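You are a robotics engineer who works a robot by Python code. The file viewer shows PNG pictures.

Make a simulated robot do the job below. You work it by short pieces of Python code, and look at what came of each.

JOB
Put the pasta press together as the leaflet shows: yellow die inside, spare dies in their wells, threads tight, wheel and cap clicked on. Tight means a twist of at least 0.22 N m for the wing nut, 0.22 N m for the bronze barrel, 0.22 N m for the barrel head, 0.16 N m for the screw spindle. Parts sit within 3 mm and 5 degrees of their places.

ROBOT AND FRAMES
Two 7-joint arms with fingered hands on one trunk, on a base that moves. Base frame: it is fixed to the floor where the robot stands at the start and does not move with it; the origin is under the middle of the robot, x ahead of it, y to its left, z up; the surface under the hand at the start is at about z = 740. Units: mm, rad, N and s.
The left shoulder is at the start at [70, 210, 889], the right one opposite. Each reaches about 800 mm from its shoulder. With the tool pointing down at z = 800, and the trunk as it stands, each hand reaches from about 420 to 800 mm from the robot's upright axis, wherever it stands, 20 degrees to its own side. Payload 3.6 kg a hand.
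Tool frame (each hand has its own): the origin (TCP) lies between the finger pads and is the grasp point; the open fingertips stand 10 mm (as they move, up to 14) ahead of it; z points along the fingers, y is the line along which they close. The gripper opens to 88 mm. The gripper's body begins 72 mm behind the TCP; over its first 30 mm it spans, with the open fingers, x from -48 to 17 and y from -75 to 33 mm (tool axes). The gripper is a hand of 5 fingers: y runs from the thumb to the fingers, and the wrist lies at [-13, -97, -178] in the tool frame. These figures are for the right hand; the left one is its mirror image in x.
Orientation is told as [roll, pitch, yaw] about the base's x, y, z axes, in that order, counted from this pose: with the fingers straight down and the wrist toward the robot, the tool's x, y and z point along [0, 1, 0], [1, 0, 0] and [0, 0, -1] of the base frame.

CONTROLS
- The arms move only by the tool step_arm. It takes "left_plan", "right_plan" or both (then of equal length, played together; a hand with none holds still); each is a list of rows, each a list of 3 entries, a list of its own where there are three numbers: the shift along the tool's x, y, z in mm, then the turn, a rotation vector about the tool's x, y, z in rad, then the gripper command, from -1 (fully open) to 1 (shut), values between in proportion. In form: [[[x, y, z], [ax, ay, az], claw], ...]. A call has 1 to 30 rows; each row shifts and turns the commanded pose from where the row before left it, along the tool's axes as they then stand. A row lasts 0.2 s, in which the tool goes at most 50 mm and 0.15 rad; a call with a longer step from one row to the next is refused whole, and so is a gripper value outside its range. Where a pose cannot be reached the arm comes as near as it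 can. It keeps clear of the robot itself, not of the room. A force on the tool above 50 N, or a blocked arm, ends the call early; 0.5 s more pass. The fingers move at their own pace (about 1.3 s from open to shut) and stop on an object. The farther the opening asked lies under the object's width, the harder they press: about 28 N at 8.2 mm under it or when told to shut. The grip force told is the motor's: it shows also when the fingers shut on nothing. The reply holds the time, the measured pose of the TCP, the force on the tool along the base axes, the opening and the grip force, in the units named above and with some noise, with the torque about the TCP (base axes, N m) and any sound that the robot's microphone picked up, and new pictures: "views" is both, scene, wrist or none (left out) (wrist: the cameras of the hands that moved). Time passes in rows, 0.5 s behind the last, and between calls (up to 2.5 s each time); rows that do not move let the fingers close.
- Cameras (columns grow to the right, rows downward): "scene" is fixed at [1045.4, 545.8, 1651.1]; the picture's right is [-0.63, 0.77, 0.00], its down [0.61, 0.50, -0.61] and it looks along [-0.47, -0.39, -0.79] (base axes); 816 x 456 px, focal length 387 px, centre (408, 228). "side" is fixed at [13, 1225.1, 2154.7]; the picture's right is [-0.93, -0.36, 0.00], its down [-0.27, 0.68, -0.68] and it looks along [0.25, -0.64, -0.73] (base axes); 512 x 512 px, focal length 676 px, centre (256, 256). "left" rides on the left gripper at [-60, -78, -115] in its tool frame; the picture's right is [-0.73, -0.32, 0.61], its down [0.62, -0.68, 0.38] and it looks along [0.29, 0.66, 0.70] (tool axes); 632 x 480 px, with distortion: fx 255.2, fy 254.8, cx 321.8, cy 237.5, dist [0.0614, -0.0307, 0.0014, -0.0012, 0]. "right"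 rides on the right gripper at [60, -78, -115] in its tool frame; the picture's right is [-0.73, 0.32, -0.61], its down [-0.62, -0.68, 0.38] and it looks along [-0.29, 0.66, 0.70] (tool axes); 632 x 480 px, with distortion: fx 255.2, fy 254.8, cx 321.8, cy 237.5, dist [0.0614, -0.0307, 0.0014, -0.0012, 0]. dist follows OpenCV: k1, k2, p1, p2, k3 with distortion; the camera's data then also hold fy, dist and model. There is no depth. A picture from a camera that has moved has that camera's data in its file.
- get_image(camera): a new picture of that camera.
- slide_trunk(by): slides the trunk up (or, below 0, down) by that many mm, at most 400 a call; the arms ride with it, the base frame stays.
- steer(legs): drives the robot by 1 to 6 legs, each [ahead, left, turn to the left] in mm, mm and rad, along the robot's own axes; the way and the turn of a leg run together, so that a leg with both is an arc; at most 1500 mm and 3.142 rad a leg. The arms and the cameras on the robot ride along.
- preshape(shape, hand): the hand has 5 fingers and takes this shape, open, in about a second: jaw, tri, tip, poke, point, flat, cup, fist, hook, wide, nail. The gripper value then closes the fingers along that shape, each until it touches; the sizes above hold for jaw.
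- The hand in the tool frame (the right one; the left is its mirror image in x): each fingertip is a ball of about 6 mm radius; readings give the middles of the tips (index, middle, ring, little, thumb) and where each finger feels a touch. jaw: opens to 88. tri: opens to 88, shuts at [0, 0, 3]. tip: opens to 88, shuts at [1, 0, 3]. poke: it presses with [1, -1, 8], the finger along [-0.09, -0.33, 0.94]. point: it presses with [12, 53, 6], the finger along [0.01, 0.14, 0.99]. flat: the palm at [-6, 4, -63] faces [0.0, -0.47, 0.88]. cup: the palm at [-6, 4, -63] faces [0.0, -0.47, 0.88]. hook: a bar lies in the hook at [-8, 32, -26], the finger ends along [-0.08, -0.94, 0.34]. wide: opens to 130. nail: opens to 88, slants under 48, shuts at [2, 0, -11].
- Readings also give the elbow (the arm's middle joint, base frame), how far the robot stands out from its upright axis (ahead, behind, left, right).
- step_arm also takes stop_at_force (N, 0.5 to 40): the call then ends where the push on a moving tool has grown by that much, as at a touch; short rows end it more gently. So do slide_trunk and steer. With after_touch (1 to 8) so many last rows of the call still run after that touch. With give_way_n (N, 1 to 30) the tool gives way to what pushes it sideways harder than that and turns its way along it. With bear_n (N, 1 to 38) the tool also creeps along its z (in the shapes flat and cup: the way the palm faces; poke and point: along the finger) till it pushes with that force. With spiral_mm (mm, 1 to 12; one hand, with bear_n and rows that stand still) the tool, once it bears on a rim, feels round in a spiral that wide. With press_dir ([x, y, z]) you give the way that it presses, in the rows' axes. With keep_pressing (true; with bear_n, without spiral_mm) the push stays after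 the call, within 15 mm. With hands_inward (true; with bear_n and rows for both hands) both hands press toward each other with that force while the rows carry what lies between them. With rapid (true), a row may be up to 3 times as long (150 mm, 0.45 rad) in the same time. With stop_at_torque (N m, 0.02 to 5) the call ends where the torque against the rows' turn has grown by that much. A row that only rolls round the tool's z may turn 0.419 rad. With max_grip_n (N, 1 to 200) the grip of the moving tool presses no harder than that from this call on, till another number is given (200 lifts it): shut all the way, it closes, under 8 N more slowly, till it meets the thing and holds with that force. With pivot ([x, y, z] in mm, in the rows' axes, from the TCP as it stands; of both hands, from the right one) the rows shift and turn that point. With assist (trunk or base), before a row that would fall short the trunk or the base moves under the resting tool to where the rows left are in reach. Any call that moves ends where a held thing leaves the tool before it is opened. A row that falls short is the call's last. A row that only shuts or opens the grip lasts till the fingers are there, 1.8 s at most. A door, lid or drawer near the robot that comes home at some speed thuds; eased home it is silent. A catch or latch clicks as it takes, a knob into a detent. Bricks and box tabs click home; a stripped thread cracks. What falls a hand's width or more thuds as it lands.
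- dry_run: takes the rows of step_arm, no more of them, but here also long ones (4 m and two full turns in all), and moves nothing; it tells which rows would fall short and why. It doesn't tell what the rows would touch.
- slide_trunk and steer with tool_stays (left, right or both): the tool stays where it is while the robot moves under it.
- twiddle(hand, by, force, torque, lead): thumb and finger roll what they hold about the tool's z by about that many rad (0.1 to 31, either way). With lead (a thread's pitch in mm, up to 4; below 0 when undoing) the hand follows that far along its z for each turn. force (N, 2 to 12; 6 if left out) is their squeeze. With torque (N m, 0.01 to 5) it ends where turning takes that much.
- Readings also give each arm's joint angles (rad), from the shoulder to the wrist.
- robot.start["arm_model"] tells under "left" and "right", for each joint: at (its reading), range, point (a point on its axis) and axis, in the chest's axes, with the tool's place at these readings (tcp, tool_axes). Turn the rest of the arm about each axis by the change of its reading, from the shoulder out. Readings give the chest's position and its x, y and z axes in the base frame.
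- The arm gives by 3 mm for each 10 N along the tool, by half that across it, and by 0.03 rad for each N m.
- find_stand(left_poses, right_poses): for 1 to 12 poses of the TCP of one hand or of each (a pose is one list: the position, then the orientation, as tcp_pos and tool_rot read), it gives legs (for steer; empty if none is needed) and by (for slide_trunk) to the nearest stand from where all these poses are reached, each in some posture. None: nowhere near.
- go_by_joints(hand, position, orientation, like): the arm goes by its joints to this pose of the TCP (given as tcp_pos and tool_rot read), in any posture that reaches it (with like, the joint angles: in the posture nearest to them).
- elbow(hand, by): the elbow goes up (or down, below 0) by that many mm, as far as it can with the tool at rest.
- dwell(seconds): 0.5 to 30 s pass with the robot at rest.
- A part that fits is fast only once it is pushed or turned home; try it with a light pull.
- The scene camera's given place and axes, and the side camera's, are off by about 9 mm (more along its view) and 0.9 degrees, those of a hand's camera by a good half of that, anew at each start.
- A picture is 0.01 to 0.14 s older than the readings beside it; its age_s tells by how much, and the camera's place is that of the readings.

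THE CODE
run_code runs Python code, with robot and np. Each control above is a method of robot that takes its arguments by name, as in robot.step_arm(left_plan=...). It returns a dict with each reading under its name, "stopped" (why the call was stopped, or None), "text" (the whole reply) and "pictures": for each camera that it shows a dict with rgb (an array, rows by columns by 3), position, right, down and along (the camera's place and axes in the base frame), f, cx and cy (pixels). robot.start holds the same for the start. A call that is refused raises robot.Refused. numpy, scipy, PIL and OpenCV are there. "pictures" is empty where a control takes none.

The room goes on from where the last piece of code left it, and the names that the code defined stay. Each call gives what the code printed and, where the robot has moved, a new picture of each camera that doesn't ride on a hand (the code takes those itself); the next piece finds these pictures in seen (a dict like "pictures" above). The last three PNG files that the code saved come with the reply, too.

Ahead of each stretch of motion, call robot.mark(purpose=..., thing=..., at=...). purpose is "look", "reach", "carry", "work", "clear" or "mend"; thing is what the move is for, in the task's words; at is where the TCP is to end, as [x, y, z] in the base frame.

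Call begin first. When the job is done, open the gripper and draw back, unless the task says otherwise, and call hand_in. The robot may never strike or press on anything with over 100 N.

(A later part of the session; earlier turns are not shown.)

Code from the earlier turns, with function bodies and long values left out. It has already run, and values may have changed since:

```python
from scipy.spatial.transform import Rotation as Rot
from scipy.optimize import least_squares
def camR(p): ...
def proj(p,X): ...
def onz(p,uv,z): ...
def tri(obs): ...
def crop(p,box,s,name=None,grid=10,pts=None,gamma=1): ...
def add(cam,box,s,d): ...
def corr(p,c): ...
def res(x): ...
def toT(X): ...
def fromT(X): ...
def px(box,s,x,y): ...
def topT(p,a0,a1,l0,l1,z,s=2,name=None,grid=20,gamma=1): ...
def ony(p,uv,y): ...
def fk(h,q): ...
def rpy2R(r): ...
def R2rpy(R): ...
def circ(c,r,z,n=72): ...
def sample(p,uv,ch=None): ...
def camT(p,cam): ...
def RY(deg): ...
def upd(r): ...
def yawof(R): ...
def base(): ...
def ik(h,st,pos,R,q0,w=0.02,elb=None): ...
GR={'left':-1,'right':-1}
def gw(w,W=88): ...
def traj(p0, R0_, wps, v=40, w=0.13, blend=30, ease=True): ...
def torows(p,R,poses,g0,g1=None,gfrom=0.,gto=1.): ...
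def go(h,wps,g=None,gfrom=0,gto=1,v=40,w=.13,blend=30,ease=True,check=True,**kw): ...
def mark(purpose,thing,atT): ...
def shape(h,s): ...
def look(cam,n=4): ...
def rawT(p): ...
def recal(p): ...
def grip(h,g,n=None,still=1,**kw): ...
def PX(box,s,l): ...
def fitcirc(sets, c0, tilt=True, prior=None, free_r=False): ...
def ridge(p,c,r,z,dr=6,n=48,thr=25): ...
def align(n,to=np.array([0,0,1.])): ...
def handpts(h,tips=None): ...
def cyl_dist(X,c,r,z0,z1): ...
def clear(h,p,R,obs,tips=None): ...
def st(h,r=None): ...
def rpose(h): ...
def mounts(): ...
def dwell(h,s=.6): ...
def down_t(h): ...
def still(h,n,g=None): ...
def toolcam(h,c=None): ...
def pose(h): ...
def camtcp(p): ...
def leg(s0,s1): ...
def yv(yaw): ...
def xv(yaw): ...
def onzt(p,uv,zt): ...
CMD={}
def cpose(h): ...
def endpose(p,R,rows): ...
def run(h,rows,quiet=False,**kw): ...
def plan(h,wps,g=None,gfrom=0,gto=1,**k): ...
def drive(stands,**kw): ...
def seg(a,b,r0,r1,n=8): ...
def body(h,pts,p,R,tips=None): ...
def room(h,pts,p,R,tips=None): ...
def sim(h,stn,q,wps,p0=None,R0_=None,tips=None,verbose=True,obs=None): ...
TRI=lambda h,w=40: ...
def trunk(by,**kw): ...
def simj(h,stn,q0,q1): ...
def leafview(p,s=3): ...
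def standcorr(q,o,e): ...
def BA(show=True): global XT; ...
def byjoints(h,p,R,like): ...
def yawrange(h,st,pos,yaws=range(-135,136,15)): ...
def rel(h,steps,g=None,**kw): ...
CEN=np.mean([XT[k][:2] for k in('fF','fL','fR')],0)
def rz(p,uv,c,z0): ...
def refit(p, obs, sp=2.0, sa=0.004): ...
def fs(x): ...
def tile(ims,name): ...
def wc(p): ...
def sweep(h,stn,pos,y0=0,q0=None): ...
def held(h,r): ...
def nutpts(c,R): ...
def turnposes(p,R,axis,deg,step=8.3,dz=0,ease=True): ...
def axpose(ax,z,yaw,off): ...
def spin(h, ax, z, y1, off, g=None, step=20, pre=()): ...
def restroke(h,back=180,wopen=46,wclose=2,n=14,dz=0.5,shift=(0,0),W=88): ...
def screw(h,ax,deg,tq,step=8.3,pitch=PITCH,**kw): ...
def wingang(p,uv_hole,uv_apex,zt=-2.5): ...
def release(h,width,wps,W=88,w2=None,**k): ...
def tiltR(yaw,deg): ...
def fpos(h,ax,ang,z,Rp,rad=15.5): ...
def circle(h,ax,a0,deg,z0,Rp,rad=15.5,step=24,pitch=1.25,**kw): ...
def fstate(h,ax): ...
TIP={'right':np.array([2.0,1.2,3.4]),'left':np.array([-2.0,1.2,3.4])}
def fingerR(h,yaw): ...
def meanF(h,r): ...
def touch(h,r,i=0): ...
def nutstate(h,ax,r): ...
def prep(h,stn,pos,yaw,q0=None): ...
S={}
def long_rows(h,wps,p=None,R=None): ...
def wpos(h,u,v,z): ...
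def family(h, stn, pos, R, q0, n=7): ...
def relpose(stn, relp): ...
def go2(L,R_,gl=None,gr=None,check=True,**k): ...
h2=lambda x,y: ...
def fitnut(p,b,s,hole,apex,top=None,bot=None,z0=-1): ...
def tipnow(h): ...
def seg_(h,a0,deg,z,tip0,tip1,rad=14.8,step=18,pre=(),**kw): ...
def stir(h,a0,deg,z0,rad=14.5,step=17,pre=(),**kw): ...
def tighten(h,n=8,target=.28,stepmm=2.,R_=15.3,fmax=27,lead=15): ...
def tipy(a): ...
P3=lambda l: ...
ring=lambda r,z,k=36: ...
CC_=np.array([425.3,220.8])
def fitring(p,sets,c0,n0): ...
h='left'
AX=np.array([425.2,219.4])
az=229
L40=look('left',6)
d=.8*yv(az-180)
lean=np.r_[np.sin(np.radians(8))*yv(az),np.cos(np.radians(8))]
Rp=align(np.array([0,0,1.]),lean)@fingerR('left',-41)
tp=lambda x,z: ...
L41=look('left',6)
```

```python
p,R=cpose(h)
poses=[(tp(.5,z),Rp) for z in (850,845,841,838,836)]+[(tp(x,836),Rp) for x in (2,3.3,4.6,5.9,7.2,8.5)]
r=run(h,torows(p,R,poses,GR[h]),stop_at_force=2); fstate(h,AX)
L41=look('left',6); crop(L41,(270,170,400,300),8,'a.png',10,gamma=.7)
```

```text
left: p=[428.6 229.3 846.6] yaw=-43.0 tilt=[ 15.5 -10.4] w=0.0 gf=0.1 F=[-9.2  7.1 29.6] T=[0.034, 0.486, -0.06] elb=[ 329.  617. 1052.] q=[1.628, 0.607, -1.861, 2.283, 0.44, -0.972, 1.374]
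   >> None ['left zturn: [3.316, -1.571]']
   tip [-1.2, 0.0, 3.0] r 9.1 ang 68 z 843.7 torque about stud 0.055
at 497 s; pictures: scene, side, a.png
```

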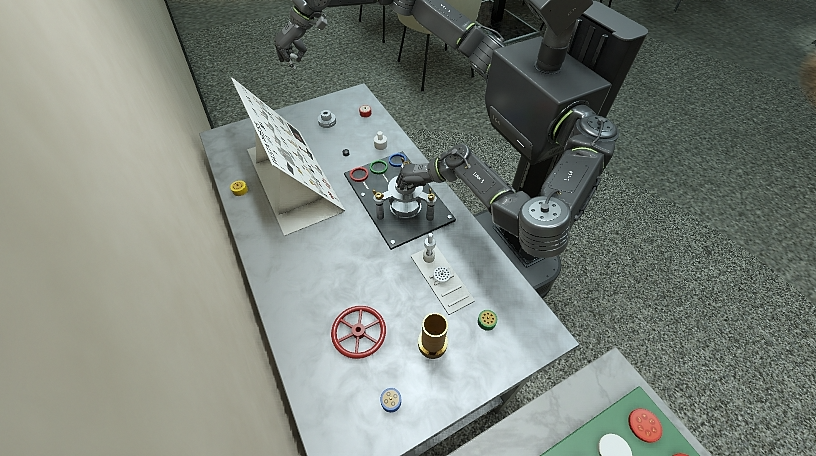

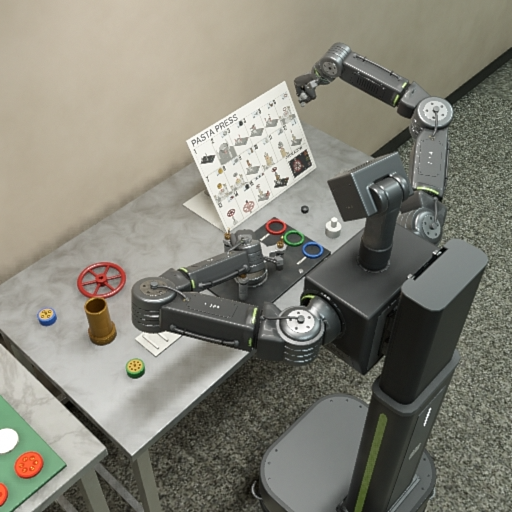

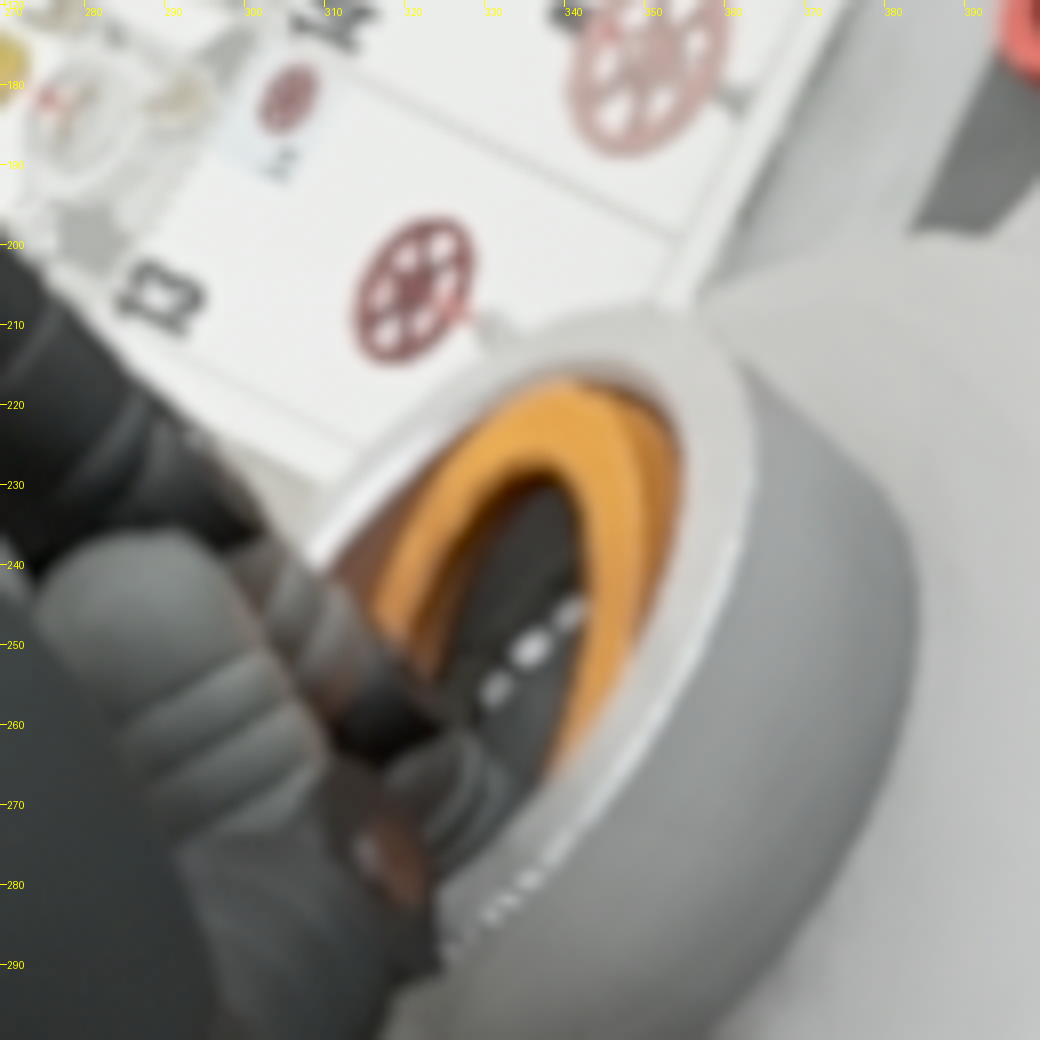

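```python
print([l for l in r['text'].split('\n') if 'touch' in l or 'stop' in l or 'sound' in l or 'hear' in l])
p,R=cpose(h)
r=run(h,torows(p,R,[(p+[0,0,5],R),(p+[-1,-1,12],R),(p+[-3,-4,24],R),(p+[-4,-5,38],R),(p+[-4,-5,48],R)],GR[h])); fstate(h,AX)
L42=look('left',6); crop(L42,(290,240,420,370),8,'a.png',10,gamma=.7)
pS=look('scene',8); u=proj(pS,np.r_[CC_,850])[0].astype(int)
```

```text
[]
left: p=[426.5 224.5 885.6] yaw=-42.9 tilt=[ 15.7 -10.5] w=0.0 gf=0.0 F=[ 0.4  0.3 -0.5] T=[-0.028, -0.011, 0.0] elb=[ 328.  615. 1081.] q=[1.74, 0.6, -1.813, 2.314, 0.579, -0.997, 1.365]
   >> None ['left zturn: [0.698, -1.745]']
   tip [-1.9, -0.6, 1.8] r 3.8 ang 89 z 883.6 torque about stud -0.002
at 499 s; pictures: scene, side, a.png
```

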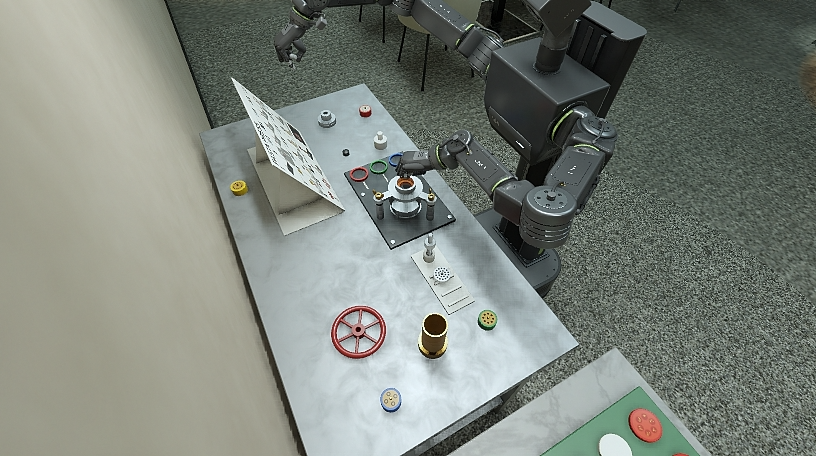

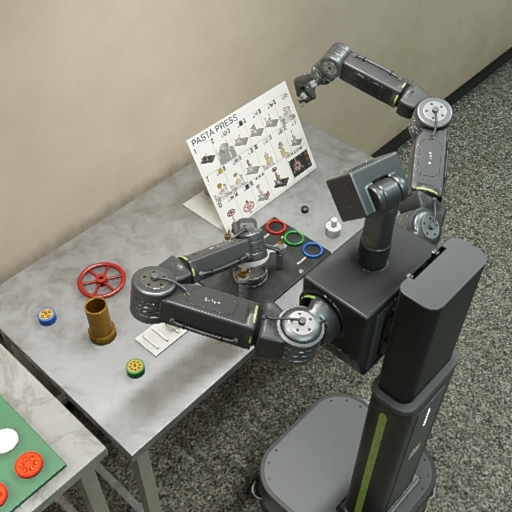

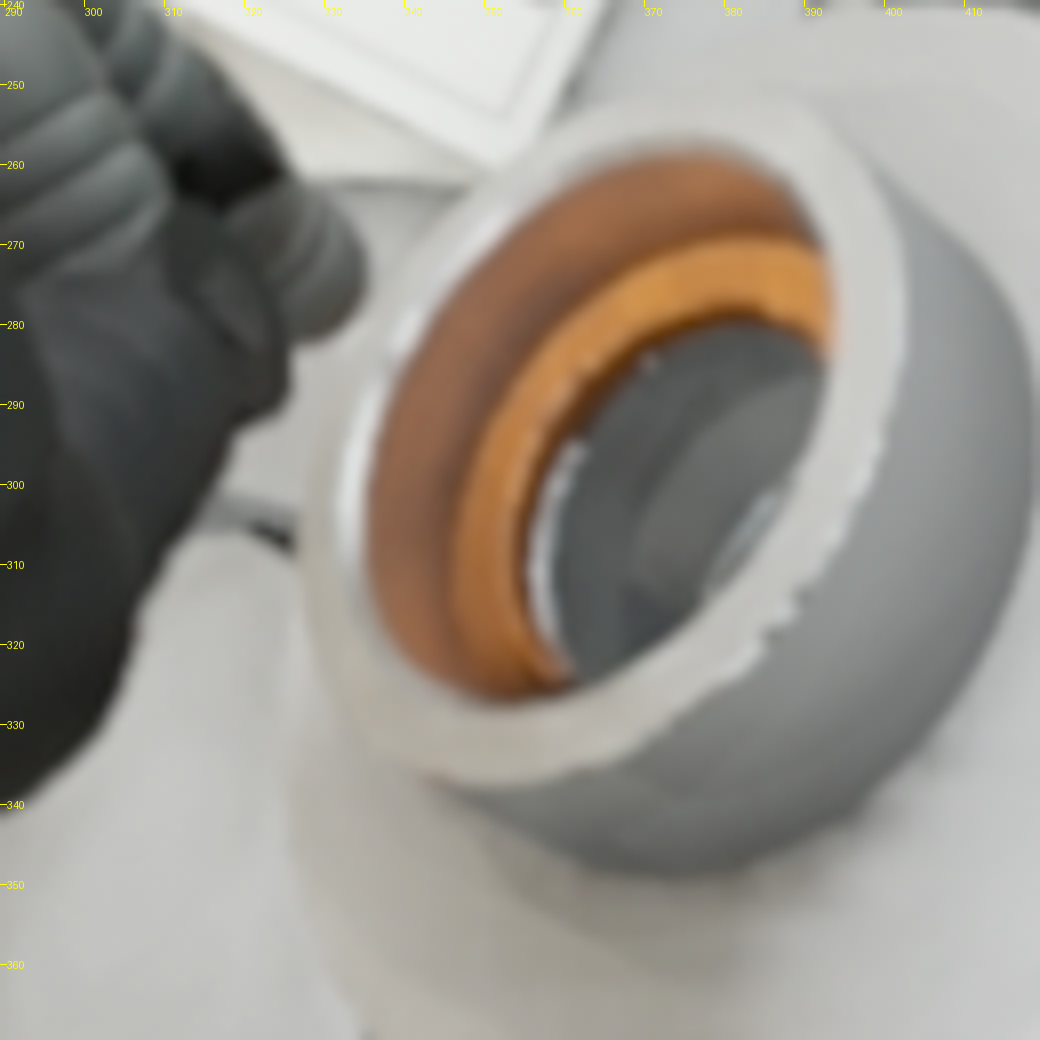

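```python
b=(290,240)
co=PX(b,8,[(870,170),(905,260),(900,380),(860,500),(790,610),(700,700),(590,765),(490,785),(420,770),(300,540),(315,440),(400,270),(520,150)])
cc,_=fitcirc([(L42,co,30.3,0)],[*CC_,855],tilt=False,prior=.01,free_r=True)
topo=PX(b,8,[(820,250),(750,235),(660,250),(570,305),(500,385),(460,480),(450,560),(470,635),(520,685)])
topi=PX(b,8,[(800,328),(735,305),(660,325),(590,378),(540,450),(516,540),(522,620),(550,670)])
cg,n=fitring(L42,[(topo,23,0),(topi,17.3,0)],[*cc[:2],841],[0.01,0.01])
fitcirc([(L42,topo,23,0),(L42,topi,17.3,0)],[*cc[:2],841],tilt=False,prior=10)
print(rz(L42,topo,cc,841),rz(L42,topi,cc,841))
crop(pS,(u[0]-18,u[1]-18,u[0]+18,u[1]+18),20,'a.png',5,proj(pS,np.vstack([circ(CEN,23,841,24),circ(CEN,25,855,24)])))
```

```text
centre [425.54 217.75 855.  ] tilt deg [-0. -0.] dr [-0.28] rms 0.12
c [421.4 220.2 842. ] tilt 14.8 az 152.0 rms 1.14
centre [427.79 217.85 840.65] tilt deg [-0.  0.] dr [0. 0.] rms 1.16
(array([ 21.1, 845. ]), np.float64(0.64)) (array([ 17.3, 840.8]), np.float64(1.41))
at 499 s; pictures: a.png
```

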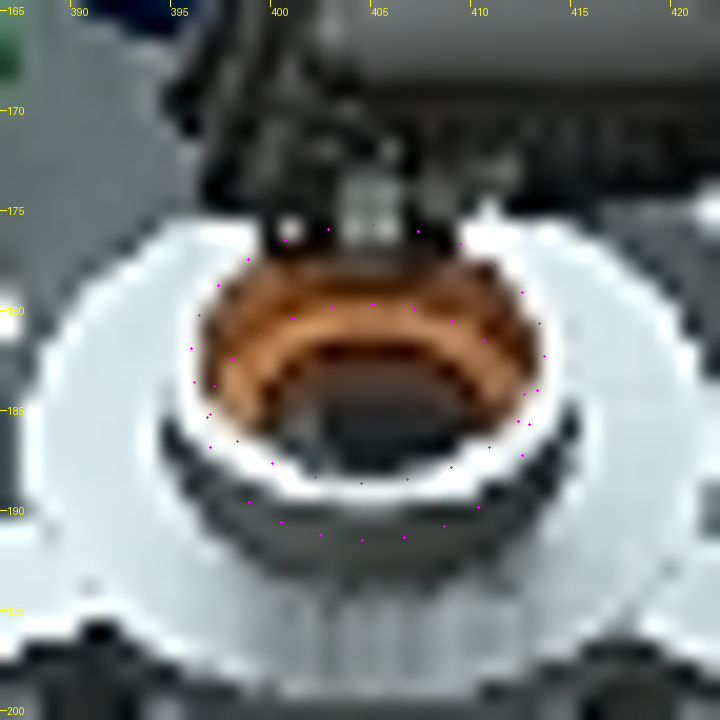

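```python
cy=np.array([852.5,-94.]); qr=np.array(S['right_joint angles']); b0=base(); p,R=pose('right')
relp=np.r_[Rot.from_euler('z',-b0[2],degrees=True).as_matrix()[:2,:2]@(p[:2]-b0[:2]),p[2]]; print(relp)
for ea,el in [(350,-715),(370,-715),(385,-730),(400,-745)]:
    E=np.array([ea,el,90,1043.]); PE=relpose(E,relp)
    q,e,pts,m=ik('right',E,PE,RY(85),qr); print(ea,PE.round(0),pts[3].round(0),room('right',pts,PE,RY(85),TRI('right')).round(0))
    q=sim('right',E,q,[([835,-95,1045],88),([851,-95,1010],90)],tips=TRI('right',64))
    sim('right',E-[0,0,0,100],q,[([*cy,800],90),([*cy,759],90)],tips=TRI('right',64))
```

```text
[ 601.33 -416.29 1049.35]
350 [ 766. -114. 1049.] [ 804. -494. 1159.] [ 41. 162. 111.  71.]
ikerr 0.0 margin 0.26 | leaf hand/arm 48 143 | wall hand/arm 18 24 elbow [ 801. -472. 1131.] q [ 2.11  0.98 -2.04  0.91  1.89 -1.1  -0.13] end [  0.3  93.1 142.6  18.   24.5]
ikerr 0.0 margin 0.35 | leaf hand/arm 29 59 | wall hand/arm 17 23 elbow [ 817. -477.  977.] q [ 1.85  1.07 -2.09  1.06  1.88 -0.76 -0.1 ] end [ 0.5 32.7 70.7 16.5 23. ]
370 [ 786. -114. 1049.] [ 824. -494. 1159.] [ 51. 166.  91.  51.]
ikerr 0.0 margin 0.26 | leaf hand/arm 63 149 | wall hand/arm 18 24 elbow [ 823. -477. 1133.] q [ 2.13  0.99 -2.05  1.    1.85 -1.09 -0.05] end [  0.3  93.1 149.3  18.   24.5]
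ikerr 0.0 margin 0.36 | leaf hand/arm 29 67 | wall hand/arm 17 23 elbow [ 838. -479.  981.] q [ 1.88  1.07 -2.12  1.14  1.82 -0.75  0.01] end [ 0.4 32.7 77.9 16.5 22.9]
385 [ 801. -129. 1049.] [ 839. -509. 1159.] [ 62. 175.  76.  36.]
ikerr 0.0 margin 0.27 | leaf hand/arm 71 151 | wall hand/arm 18 24 elbow [ 827. -478. 1135.] q [ 2.1   0.94 -2.04  0.96  1.86 -1.08 -0.03] end [  0.3  93.1 150.9  18.   24.5]
ikerr 0.0 margin 0.37 | leaf hand/arm 29 69 | wall hand/arm 17 23 elbow [ 843. -479.  981.] q [ 1.86  1.02 -2.1   1.1   1.82 -0.74  0.03] end [ 0.5 32.7 79.8 16.5 22.9]
400 [ 816. -144. 1049.] [ 854. -524. 1159.] [ 74. 182.  61.  21.]
ikerr 0.0 margin 0.27 | leaf hand/arm 79 152 | wall hand/arm 18 24 elbow [ 829. -478. 1137.] q [ 2.07  0.88 -2.03  0.91  1.87 -1.07 -0.02] end [  0.3  93.1 151.9  18.   24.5]
ikerr 0.0 margin 0.38 | leaf hand/arm 29 70 | wall hand/arm 17 23 elbow [ 847. -480.  981.] q [ 1.83  0.96 -2.09  1.06  1.82 -0.75  0.05] end [ 0.5 32.7 81.4 16.5 22.9]
at 499 s; pictures: none, as the robot has not moved
```

```python
mark('clear','gasket',[430,420,1075]); CMD.pop('left',None); p,R=cpose('left')
r=go('left',[(p+[0,10,45],R),([430,420,1075],-10)],blend=40)
mark('reach','yellow die',[*cy,759])
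shape('right','tri')
r=drive([(-45,-380,40),(70,-770,80),(358,-715,90)]); st('right')
E=base(); qr=np.array(S['right_joint angles'])
q=sim('right',E,qr,[([835,-95,1045],85),([850,-95,1010],85)],tips=TRI('right',64))
sim('right',E-[0,0,0,100],q,[([*cy,805],83),([*cy,759],83)],tips=TRI('right',64))
```

```text
left: p=[ 429.9  422.1 1077.3] yaw=-9.9 tilt=[ 0.  -0.5] w=0.0 gf=0.0 F=[-0.4  0.1  0.7] T=[0.017, -0.015, 0.02] elb=[ 184.  698. 1209.] q=[2.559, 0.939, -1.965, 2.108, 1.735, -1.279, 0.984]
   >> None ['left zturn: [1.571, -1.222]']
right: p=[ 578.1 -165.7 1049.6] yaw=-5.8 tilt=[-0.1 -0. ] w=79.8 gf=0.2 F=[0.3 0.4 0.8] T=[-0.009, -0.004, -0.03] elb=[ 196. -198. 1156.] q=[2.32, 1.009, -2.11, 1.302, 1.7, -1.169, 0.33]
[[5.5, 45.9, 3.1], [-8.8, 44.2, 2.9], [-20.9, -5.5, -46.2], [-30.5, -7.5, -51.7], [0.2, -46.9, 1.7]]
base [ 349.5 -727.9   89.7 1043.8] None []
right: p=[ 774.9 -134.1 1050. ] yaw=84.4 tilt=[-0.  -0.2] w=82.2 gf=0.0 F=[-0.5  0.1 -0.2] T=[0.002, 0.022, 0.02] elb=[ 810. -517. 1161.] q=[2.32, 1.009, -2.11, 1.3, 1.7, -1.169, 0.33]
ikerr 0.0 margin 0.26 | leaf hand/arm 53 140 | wall hand/arm 28 34 elbow [ 790. -473. 1134.] q [ 2.08  0.92 -2.05  0.85  1.86 -1.09 -0.04] end [  0.3  95.5 139.9  27.5  34. ]
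ikerr 0.0 margin 0.37 | leaf hand/arm 21 50 | wall hand/arm 27 34 elbow [ 807. -478.  980.] q [ 1.85  1.01 -2.12  1.02  1.81 -0.75  0.09] end [ 0.5 28.4 61.  26.6 34.9]
at 510 s; pictures: scene, side
```

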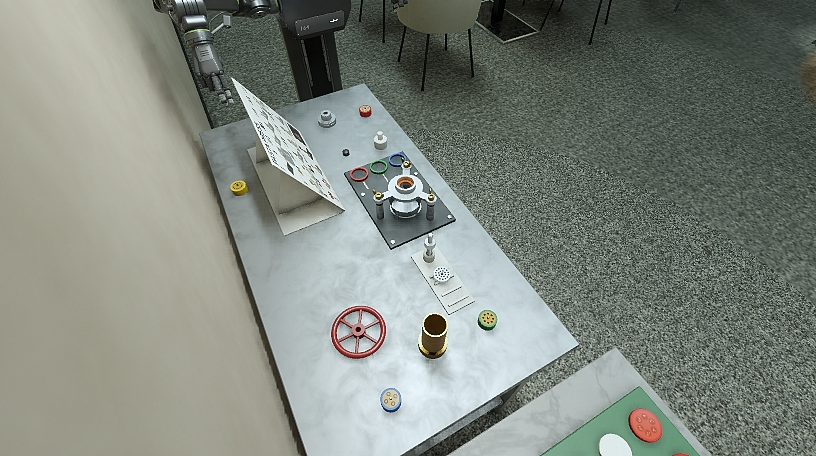

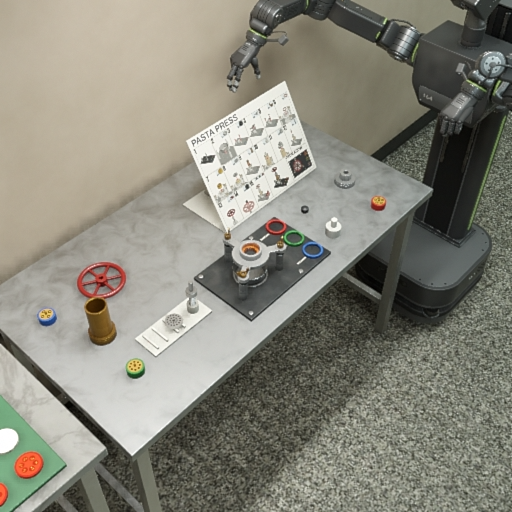

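```python
r=go('right',[([835,-100,1046],85),([850,-95,1005],85)],g=gw(68),blend=30)
r=trunk(-100)
r=go('right',[([851,-95,805],84)],v=30)
R33=look('right',6); crop(R33,(215,235,345,365),8,'a.png',10,proj(R33,np.vstack([circ(cy,23,759,36),circ(cy,23,739.5,36)])),gamma=.8)
```

```text
right: p=[ 850.2  -95.  1005.7] yaw=85.0 tilt=[0.2 0.2] w=69.6 gf=0.1 F=[-1.7 -0.1  0. ] T=[0.004, 0.045, 0.02] elb=[ 793. -476. 1130.] q=[2.072, 0.934, -2.012, 0.883, 1.822, -1.082, -0.021]
   >> None ['right zturn: [1.222, -0.349]']
base [ 349.6 -727.8   89.7  944.5] None
right: p=[850.5 -94.2 804.4] yaw=83.9 tilt=[0.2 0.1] w=66.7 gf=0.1 F=[-0.  -0.8  0.5] T=[-0.019, -0.007, -0.01] elb=[ 809. -486. 1002.] q=[1.955, 1.002, -2.119, 1.025, 1.813, -0.843, 0.07]
   >> None ['right zturn: [1.396, -0.524]']
at 516 s; pictures: scene, side, a.png
```

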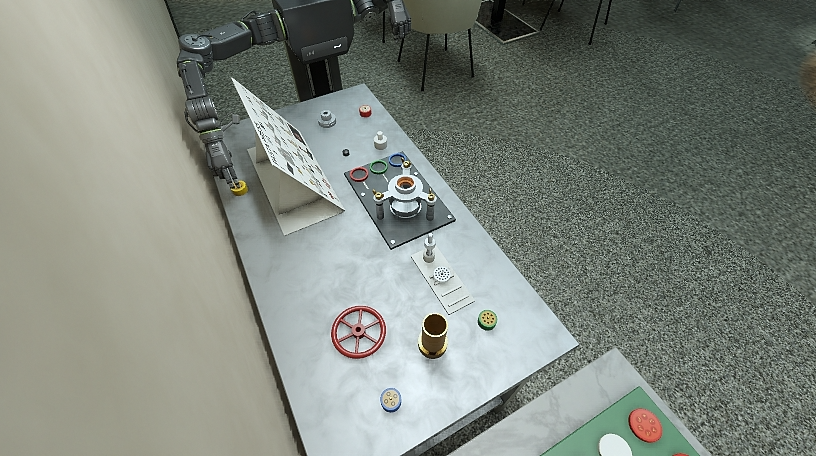

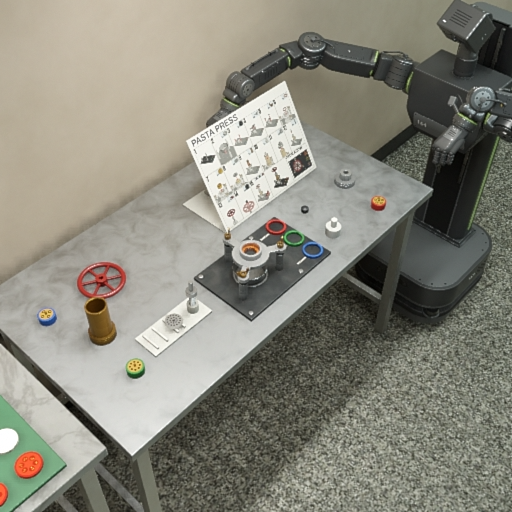

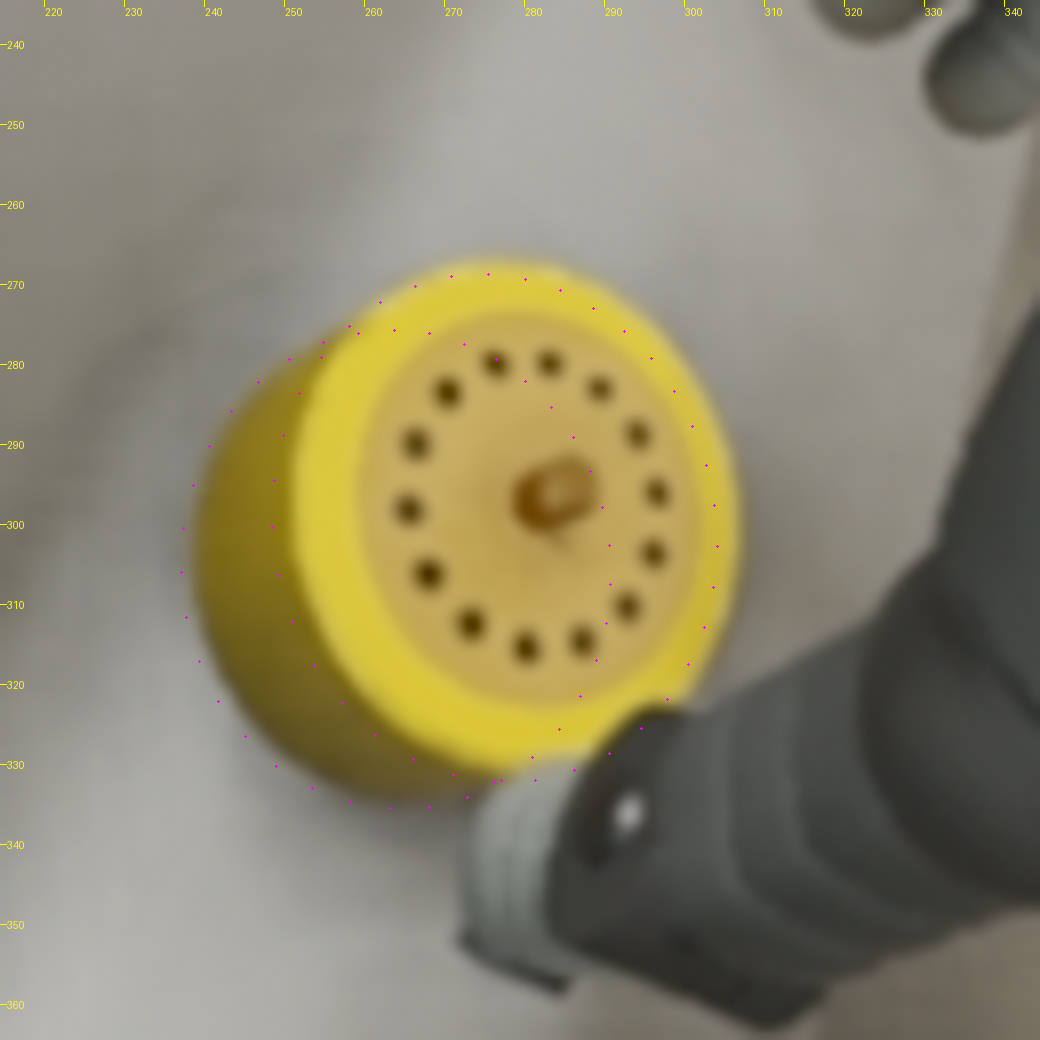

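```python
b=(215,235)
top=PX(b,8,[(490,258),(570,270),(650,325),(712,410),(742,510),(735,610),(700,690),(500,772),(420,745),(345,665),(302,570),(293,470),(315,375),(360,315),(425,272)])
bot=PX(b,8,[(290,358),(235,415),(200,490),(192,570),(210,655),(260,740),(340,792),(410,803)])
cb,_=fitcirc([(R33,bot,23,0)],[*cy,740],tilt=False,prior=.01,free_r=True)
def f(x):
    return np.r_[np.linalg.norm(onz(R33,top,x[3])[:,:2]-x[:2],axis=1)-x[2],np.linalg.norm(onz(R33,bot,740.3)[:,:2]-x[:2],axis=1)-x[2]]
s=least_squares(f,[*cy,23,760]); print(s.x.round(1),np.abs(s.fun).max())
cd=s.x[:2]; zt=s.x[3]
print('pin top',[onz(R33,px(b,8,570,487),z).round(1) for z in (zt+4,zt+6,zt+8,zt+10)],'foot',onz(R33,px(b,8,543,502),zt).round(1),'holes',onz(R33,px(b,8,535,505),zt).round(1))
print(camtcp(R33)[0],pose('right')[0])
```

```text
centre [853.06 -93.25 740.  ] tilt deg [ 0. -0.] dr [0.13] rms 0.09
[853.2 -93.1  23.4 761.4] 0.4820286639299738
pin top [array([854.2, -91.8, 765.4]), array([853.3, -92.8, 767.4]), array([852.4, -93.8, 769.4]), array([851.5, -94.7, 771.4])] foot [854.  -92.5 761.4] holes [853.3 -93.1 761.4]
[850.79 -94.17 804.13] [850.47 -94.2  804.37]
at 516 s; pictures: none, as the robot has not moved
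```

```python
y=84; t=cd-1.0*yv(y); CMD.pop('right',None)
r=go('right',[([*t,780],y),([*t,760.0],y)],g=gw(60),v=16,blend=8)
r=grip('right',gw(28),12,still=3)
if S['right_grasp_force']<6: r=dwell('right',.6)
if held('right',r):
    mark('carry','yellow die',[*CC_,865])
    p,R=cpose('right')
    r=go('right',[(p+[0,0,40],y),([848,-95,955],85)],v=35,blend=20)
R34=look('right',6); crop(R34,(240,215,360,335),8,'a.png',10,gamma=.8); print(S['right_fingertips'])
```

```text
right: p=[853.4 -93.6 760.1] yaw=84.1 tilt=[-0.5 -0.3] w=58.7 gf=0.0 F=[-0.5 -0.1  0.3] T=[-0.015, -0.017, -0.04] elb=[ 808. -480.  979.] q=[1.845, 1.005, -2.093, 1.005, 1.831, -0.766, 0.049]
   >> None ['right zturn: [1.571, -0.524]']
right: p=[853.3 -93.5 760. ] yaw=84.1 tilt=[-0.5 -0.3] w=38.9 gf=12.1 F=[ 1.  -0.4 -0.3] T=[-0.006, -0.013, 0.0] elb=[ 808. -480.  979.] q=[1.845, 1.004, -2.093, 1.005, 1.831, -0.766, 0.049]
   >> None ['right_mean force: [-0.11, 0.08, 0.06]', 'right_touch: [[6.6, 23.2, 3.1], [-6.0, 23.5, 2.9], -, -, [1.3, -20.5, 1.8]]', 'right zturn: [1.571, -0.524]']
   tips [[6.9, 26.9, 3.0], [-6.9, 25.8, 2.8], [-20.9, -5.8, -52.4], [-30.0, -6.3, -57.3], [-0.2, -25.3, 2.6]]
right: p=[848.7 -96.7 954.3] yaw=85.0 tilt=[ 0.  -0.1] w=39.0 gf=12.0 F=[-0.1 -0.5 -0.9] T=[0.013, -0.006, -0.02] elb=[ 778. -469. 1054.] q=[2.138, 0.852, -2.026, 0.747, 1.878, -1.183, -0.08]
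   >> None ['right_touch: [[7.3, 23.4, 2.9], [-5.7, 22.8, 3.3], -, -, [1.0, -20.9, 2.0]]', 'right zturn: [1.047, -0.175]']
[[6.9, 26.9, 3.0], [-6.9, 25.8, 2.8], [-22.0, -3.9, -55.5], [-30.9, -4.2, -60.1], [0.6, -25.0, 1.7]]
at 521 s; pictures: scene, side, a.png
```

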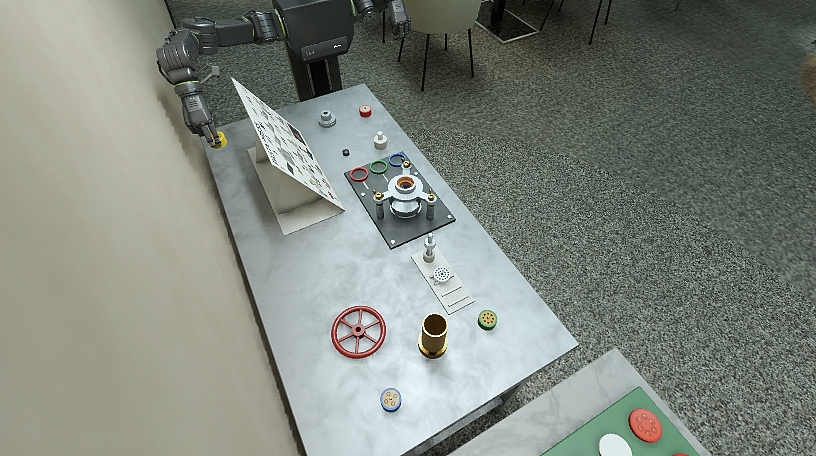

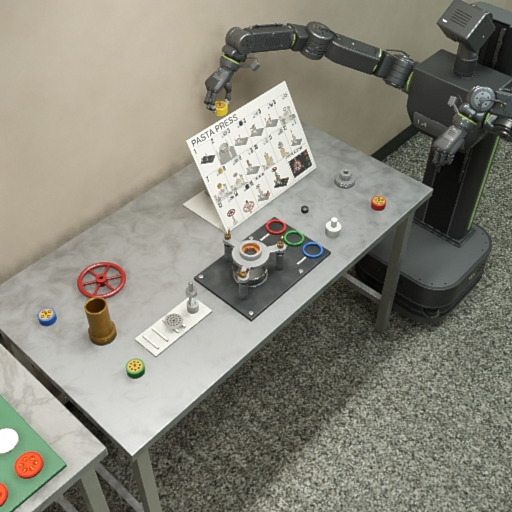

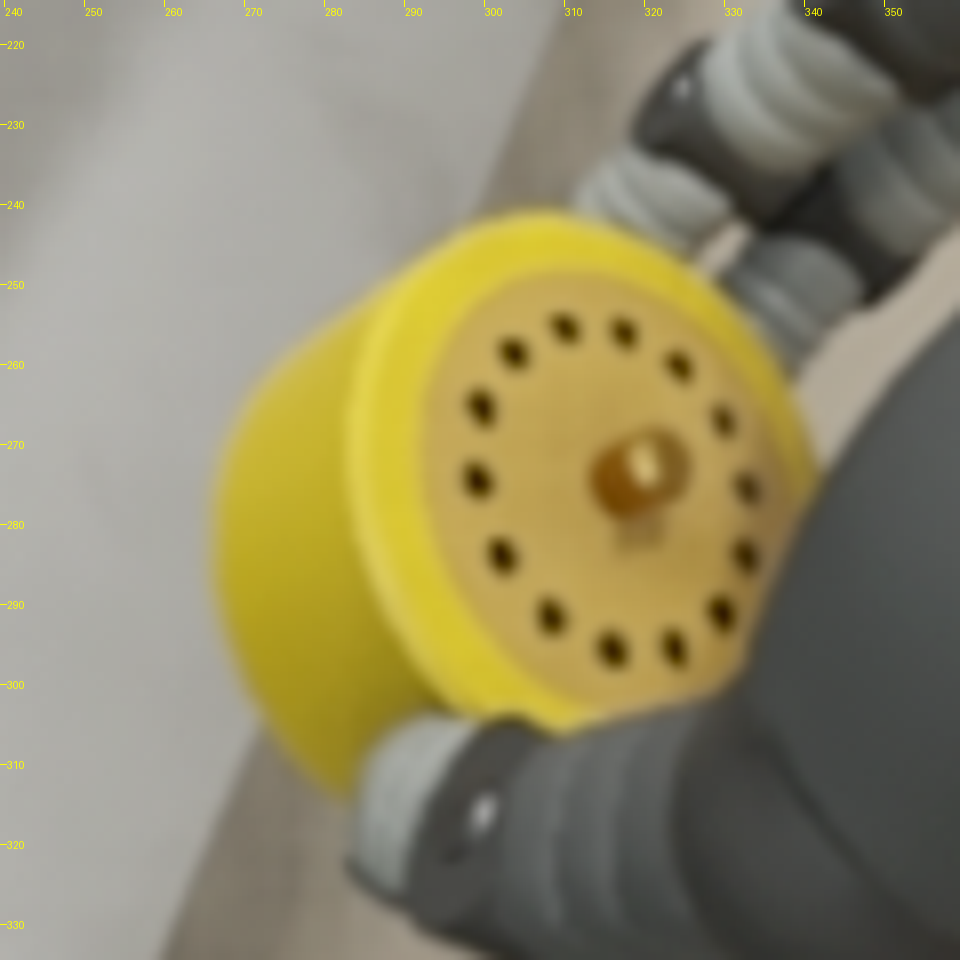

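```python
r=trunk(105)
r=drive([(70,-770,80),(-45,-380,40),(-25,235,0)]); st('right',r)
y=30; t2=CC_-1.3*yv(y)
W=[([540,20,1000],10),([t2[0]+5,t2[1]-20,935],y-4),([*t2,897],y)]
sim('right',base(),np.array(S['right_joint angles']),W,tips=TRI('right',40))
if held('right',r):
    r=go('right',W,blend=40)
R35=look('right',6); crop(R35,(200,215,360,375),6,'a.png',10,proj(R35,np.vstack([circ(CC_,30,855,36),circ(CC_,24.8,855,36)])),gamma=.8); print(S['right_fingertips'])
```

```text
base [ 349.5 -727.9   89.7 1049.7] None
base [ -31.7  234.5    0.2 1048.9] None []
right: p=[ 609.2 -252.5 1059.7] yaw=-4.0 tilt=[-0.1 -0.1] w=38.4 gf=12.2 F=[-0.7 -0.1 -0.7] T=[-0.022, 0.002, 0.04] elb=[ 236. -190. 1157.] q=[2.142, 0.852, -2.03, 0.749, 1.88, -1.183, -0.08]
   >> None ['right_touch: [[6.3, 24.2, 2.9], [-6.1, 22.0, 2.8], -, -, [1.5, -20.8, 2.4]]']
ikerr 0.0 margin 0.25 | leaf hand/arm 123 296 | wall hand/arm 292 386 elbow [ 288. -107. 1178.] q [ 2.1   0.53 -2.05  2.15  1.19 -0.88  1.29] end [  0.4 209.5 338.8 457.3 541.5]
right: p=[422.  220.  897.7] yaw=30.2 tilt=[-0.  -0.3] w=38.5 gf=12.3 F=[-0.7  0.2 -0.5] T=[0.032, 0.002, 0.01] elb=[ 286. -106. 1183.] q=[2.121, 0.525, -2.059, 2.162, 1.196, -0.88, 1.311]
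   >> None ['right_touch: [[6.8, 23.8, 3.1], [-6.2, 23.5, 3.2], -, -, [0.9, -21.3, 2.1]]', 'right zturn: [1.92, -2.094]']
[[6.9, 26.9, 3.0], [-6.9, 25.8, 2.8], [-22.0, -3.9, -55.5], [-30.9, -4.2, -60.1], [1.6, -24.9, 2.5]]
at 534 s; pictures: scene, side, a.png
```

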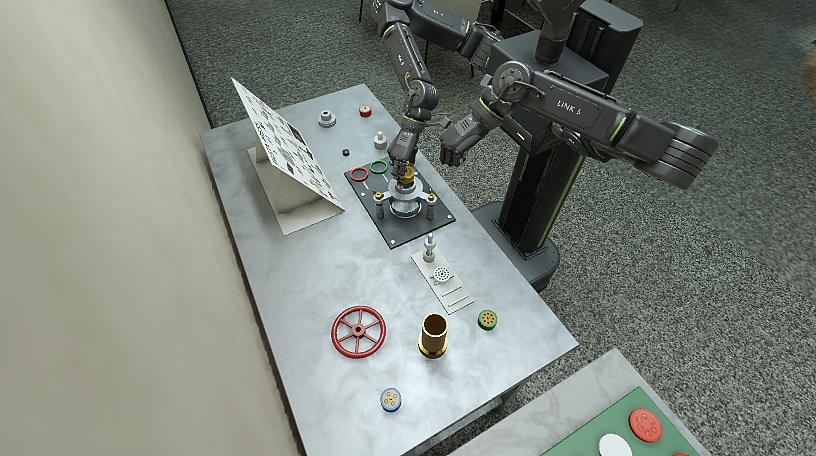

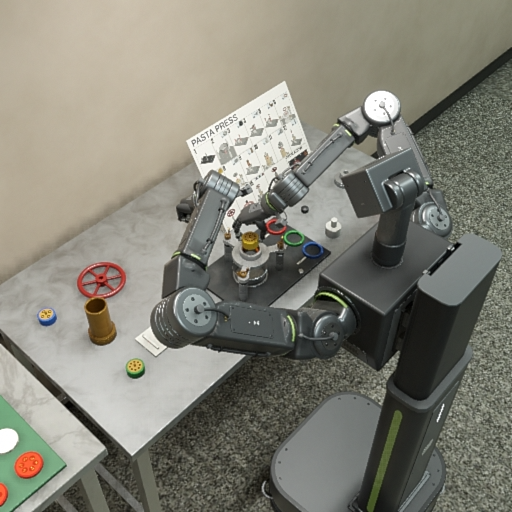

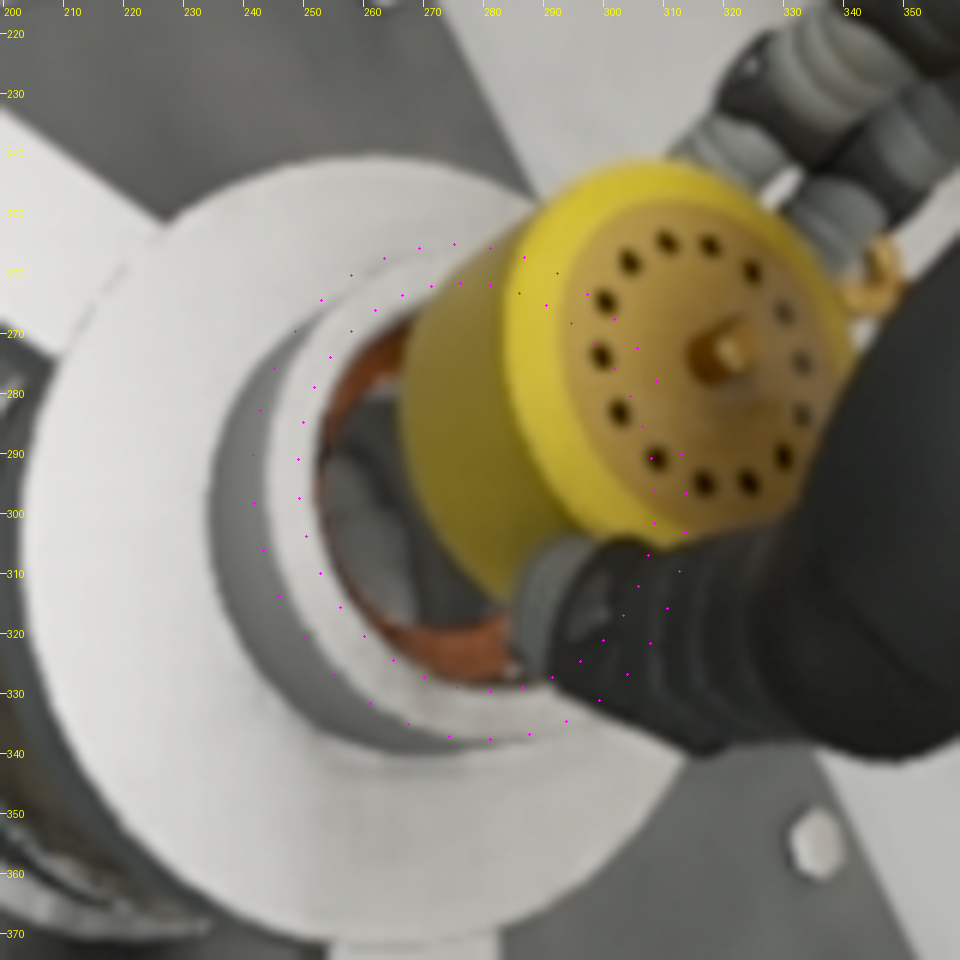

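```python
b=(200,215)
co=PX(b,6,[(400,255),(330,295),(285,360),(264,470),(280,570),(330,665),(400,722),(480,741),(560,733)])
ci=PX(b,6,[(400,313),(345,365),(318,440),(316,510),(340,585),(390,648),(450,682),(520,688)])
cc,_=fitcirc([(R35,co,30.2,0),(R35,ci,24.7,0)],[*CC_,855.5],tilt=False,prior=.01,free_r=True)
ccf,_=fitcirc([(R35,co,30.2,0),(R35,ci,24.7,0)],[*CC_,855.5],tilt=False,prior=3)
top=PX(b,6,[(650,158),(720,175),(790,225),(835,290),(853,340),(590,175),(535,220),(505,300),(505,390),(535,470),(580,525)])
bot=PX(b,6,[(435,280),(408,335),(398,400),(408,470),(445,545),(500,598)])
holes=PX(b,6,[(667,243),(710,245),(752,271),(784,313),(801,363),(802,415),(784,457),(749,483),(705,483),(658,459),(620,412),(602,356),(606,302),(630,262)])
pc,Rc=camtcp(R35)
cd3,n=fitcirc([(R35,top,23.2,0),(R35,bot,23.2,-21),(R35,holes,13.3,.3)],pc+[0,0,1.3],tilt=True,prior=.3,free_r=True)
print('tool',((cd3-pc)@Rc).round(1),'bottom',cd3-21*n,pc)
```

```text
centre [426.14 219.95 855.5 ] tilt deg [ 0. -0.] dr [ 0.14 -0.41] rms 0.22
centre [425.98 220.   856.3 ] tilt deg [-0. -0.] dr [0. 0.] rms 0.33
centre [426.14 222.75 898.86] tilt deg [-0.3  1.8] dr [-0.    0.83 -0.2 ] rms 0.36
tool [ 0.4  5.  -1.3] bottom [426.25 222.09 877.87] [421.96 219.9  897.53]
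at 534 s; pictures: none, as the robot has not moved
```

```python
d=np.array([0,-1.8]); CMD.pop('right',None)
r=rel('right',[[*(d*.6),-5],[*d,-12]]+[[*d,-z] for z in (17,20,22,24,26,28.5,31,32.5,34,35.5)],stop_at_force=3.5)
R36=look('right',6); crop(R36,(220,205,370,355),6,'a.png',10,gamma=.8); print(S['right_fingertips'])
```

```text
right: p=[422.2 220.2 876.1] yaw=30.1 tilt=[-0.1 -0.1] w=38.5 gf=12.1 F=[-0.8 -2.   0.6] T=[0.035, -0.008, 0.02] elb=[ 292. -103. 1168.] q=[2.063, 0.52, -2.075, 2.164, 1.108, -0.88, 1.354]
   >> stopped in row 8 (right hand): the force on the tool changed by as much as was asked; the commanded pose now lies on the row's line, as far along as the tool got ['right_touch: [[6.9, 24.2, 2.6], [-7.0, 22.7, 3.3], -, -, [0.9, -20.4, 2.0]]', 'right zturn: [2.094, -0.524]', "stopped in row 8 (right hand): the force on the tool changed by as much as was asked; the commanded pose now lies on the row's line, as far along as the tool got"]
[[6.9, 26.9, 3.0], [-6.9, 25.8, 2.8], [-22.0, -3.9, -55.5], [-30.9, -4.2, -60.1], [-0.1, -25.4, 2.4]]
at 537 s; pictures: scene, side, a.png
```

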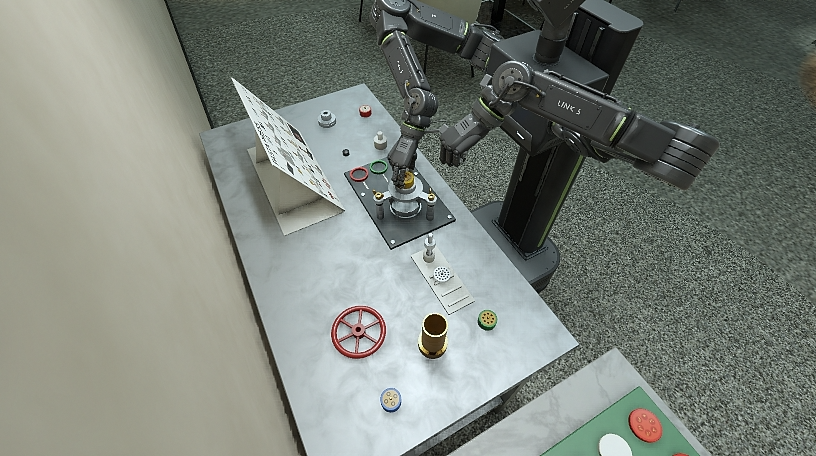

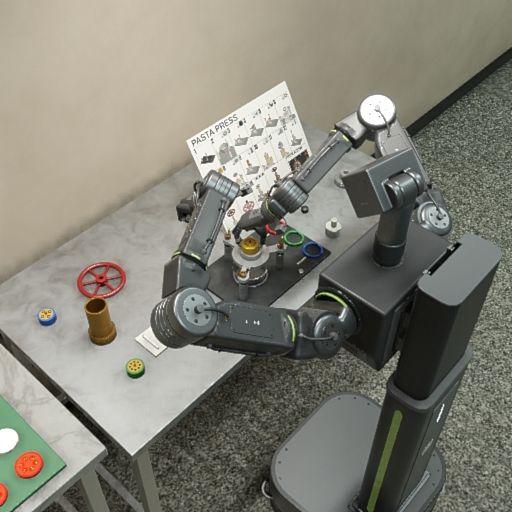

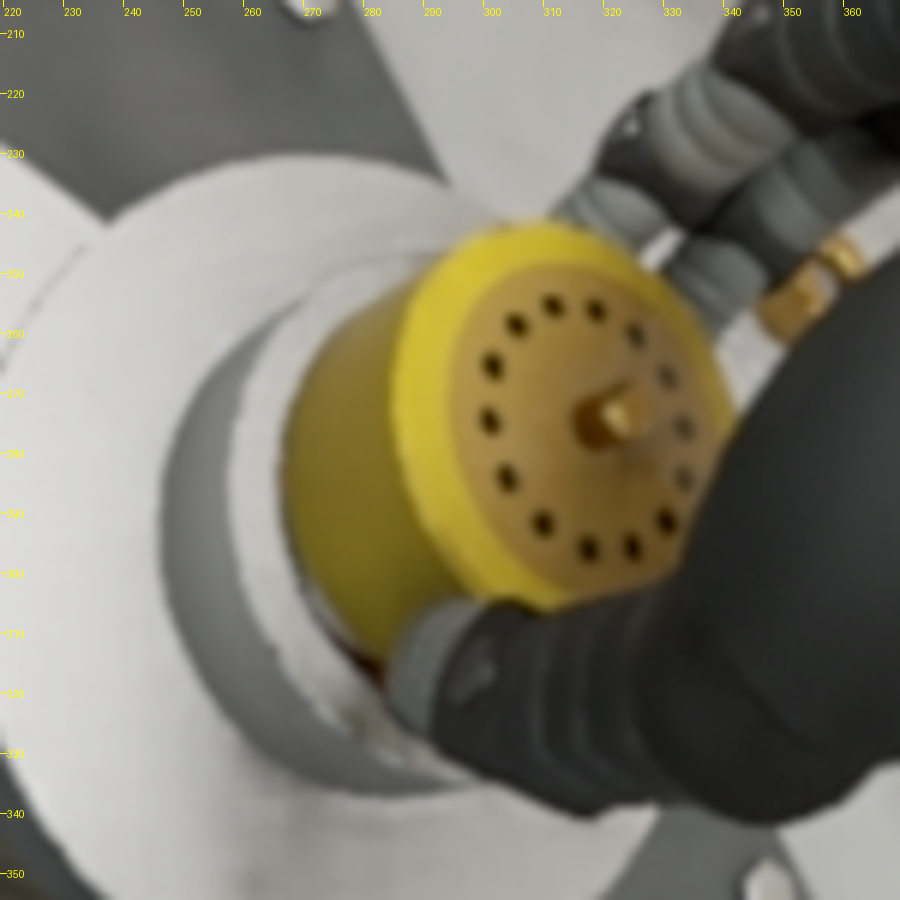

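```python
d=np.array([-1.2,-2.0])
r=rel('right',[[*(d*.6),.5],[*d,0]]+[[*d,-z] for z in (2,4,6,8,10,11.5,13)],stop_at_force=5)
R36=look('right',6); crop(R36,(220,205,370,355),6,'a.png',10,gamma=.8); print(S['right_fingertips'])
```

```text
right: p=[422.3 217.1 866.6] yaw=30.1 tilt=[ 0.2 -0.1] w=32.5 gf=12.7 F=[ 2.4 -1.4  0.2] T=[-0.006, -0.121, -0.04] elb=[ 295. -106. 1158.] q=[2.039, 0.529, -2.08, 2.175, 1.065, -0.883, 1.372]
   >> stopped in row 9 (right hand): the force on the tool changed by as much as was asked; the commanded pose now lies on the row's line, as far along as the tool got ['right_touch: [[7.5, 24.1, 3.0], [-3.3, 22.7, 8.9], -, -, [-0.4, -21.5, 2.0]]', 'right zturn: [2.094, -0.524]', "stopped in row 9 (right hand): the force on the tool changed by as much as was asked; the commanded pose now lies on the row's line, as far along as the tool got"]
[[7.2, 24.7, 3.8], [-8.8, 23.8, 2.5], [-21.2, -2.6, -55.3], [-30.9, -4.2, -60.1], [-0.2, -21.7, 2.4]]
at 539 s; pictures: scene, side, a.png
```

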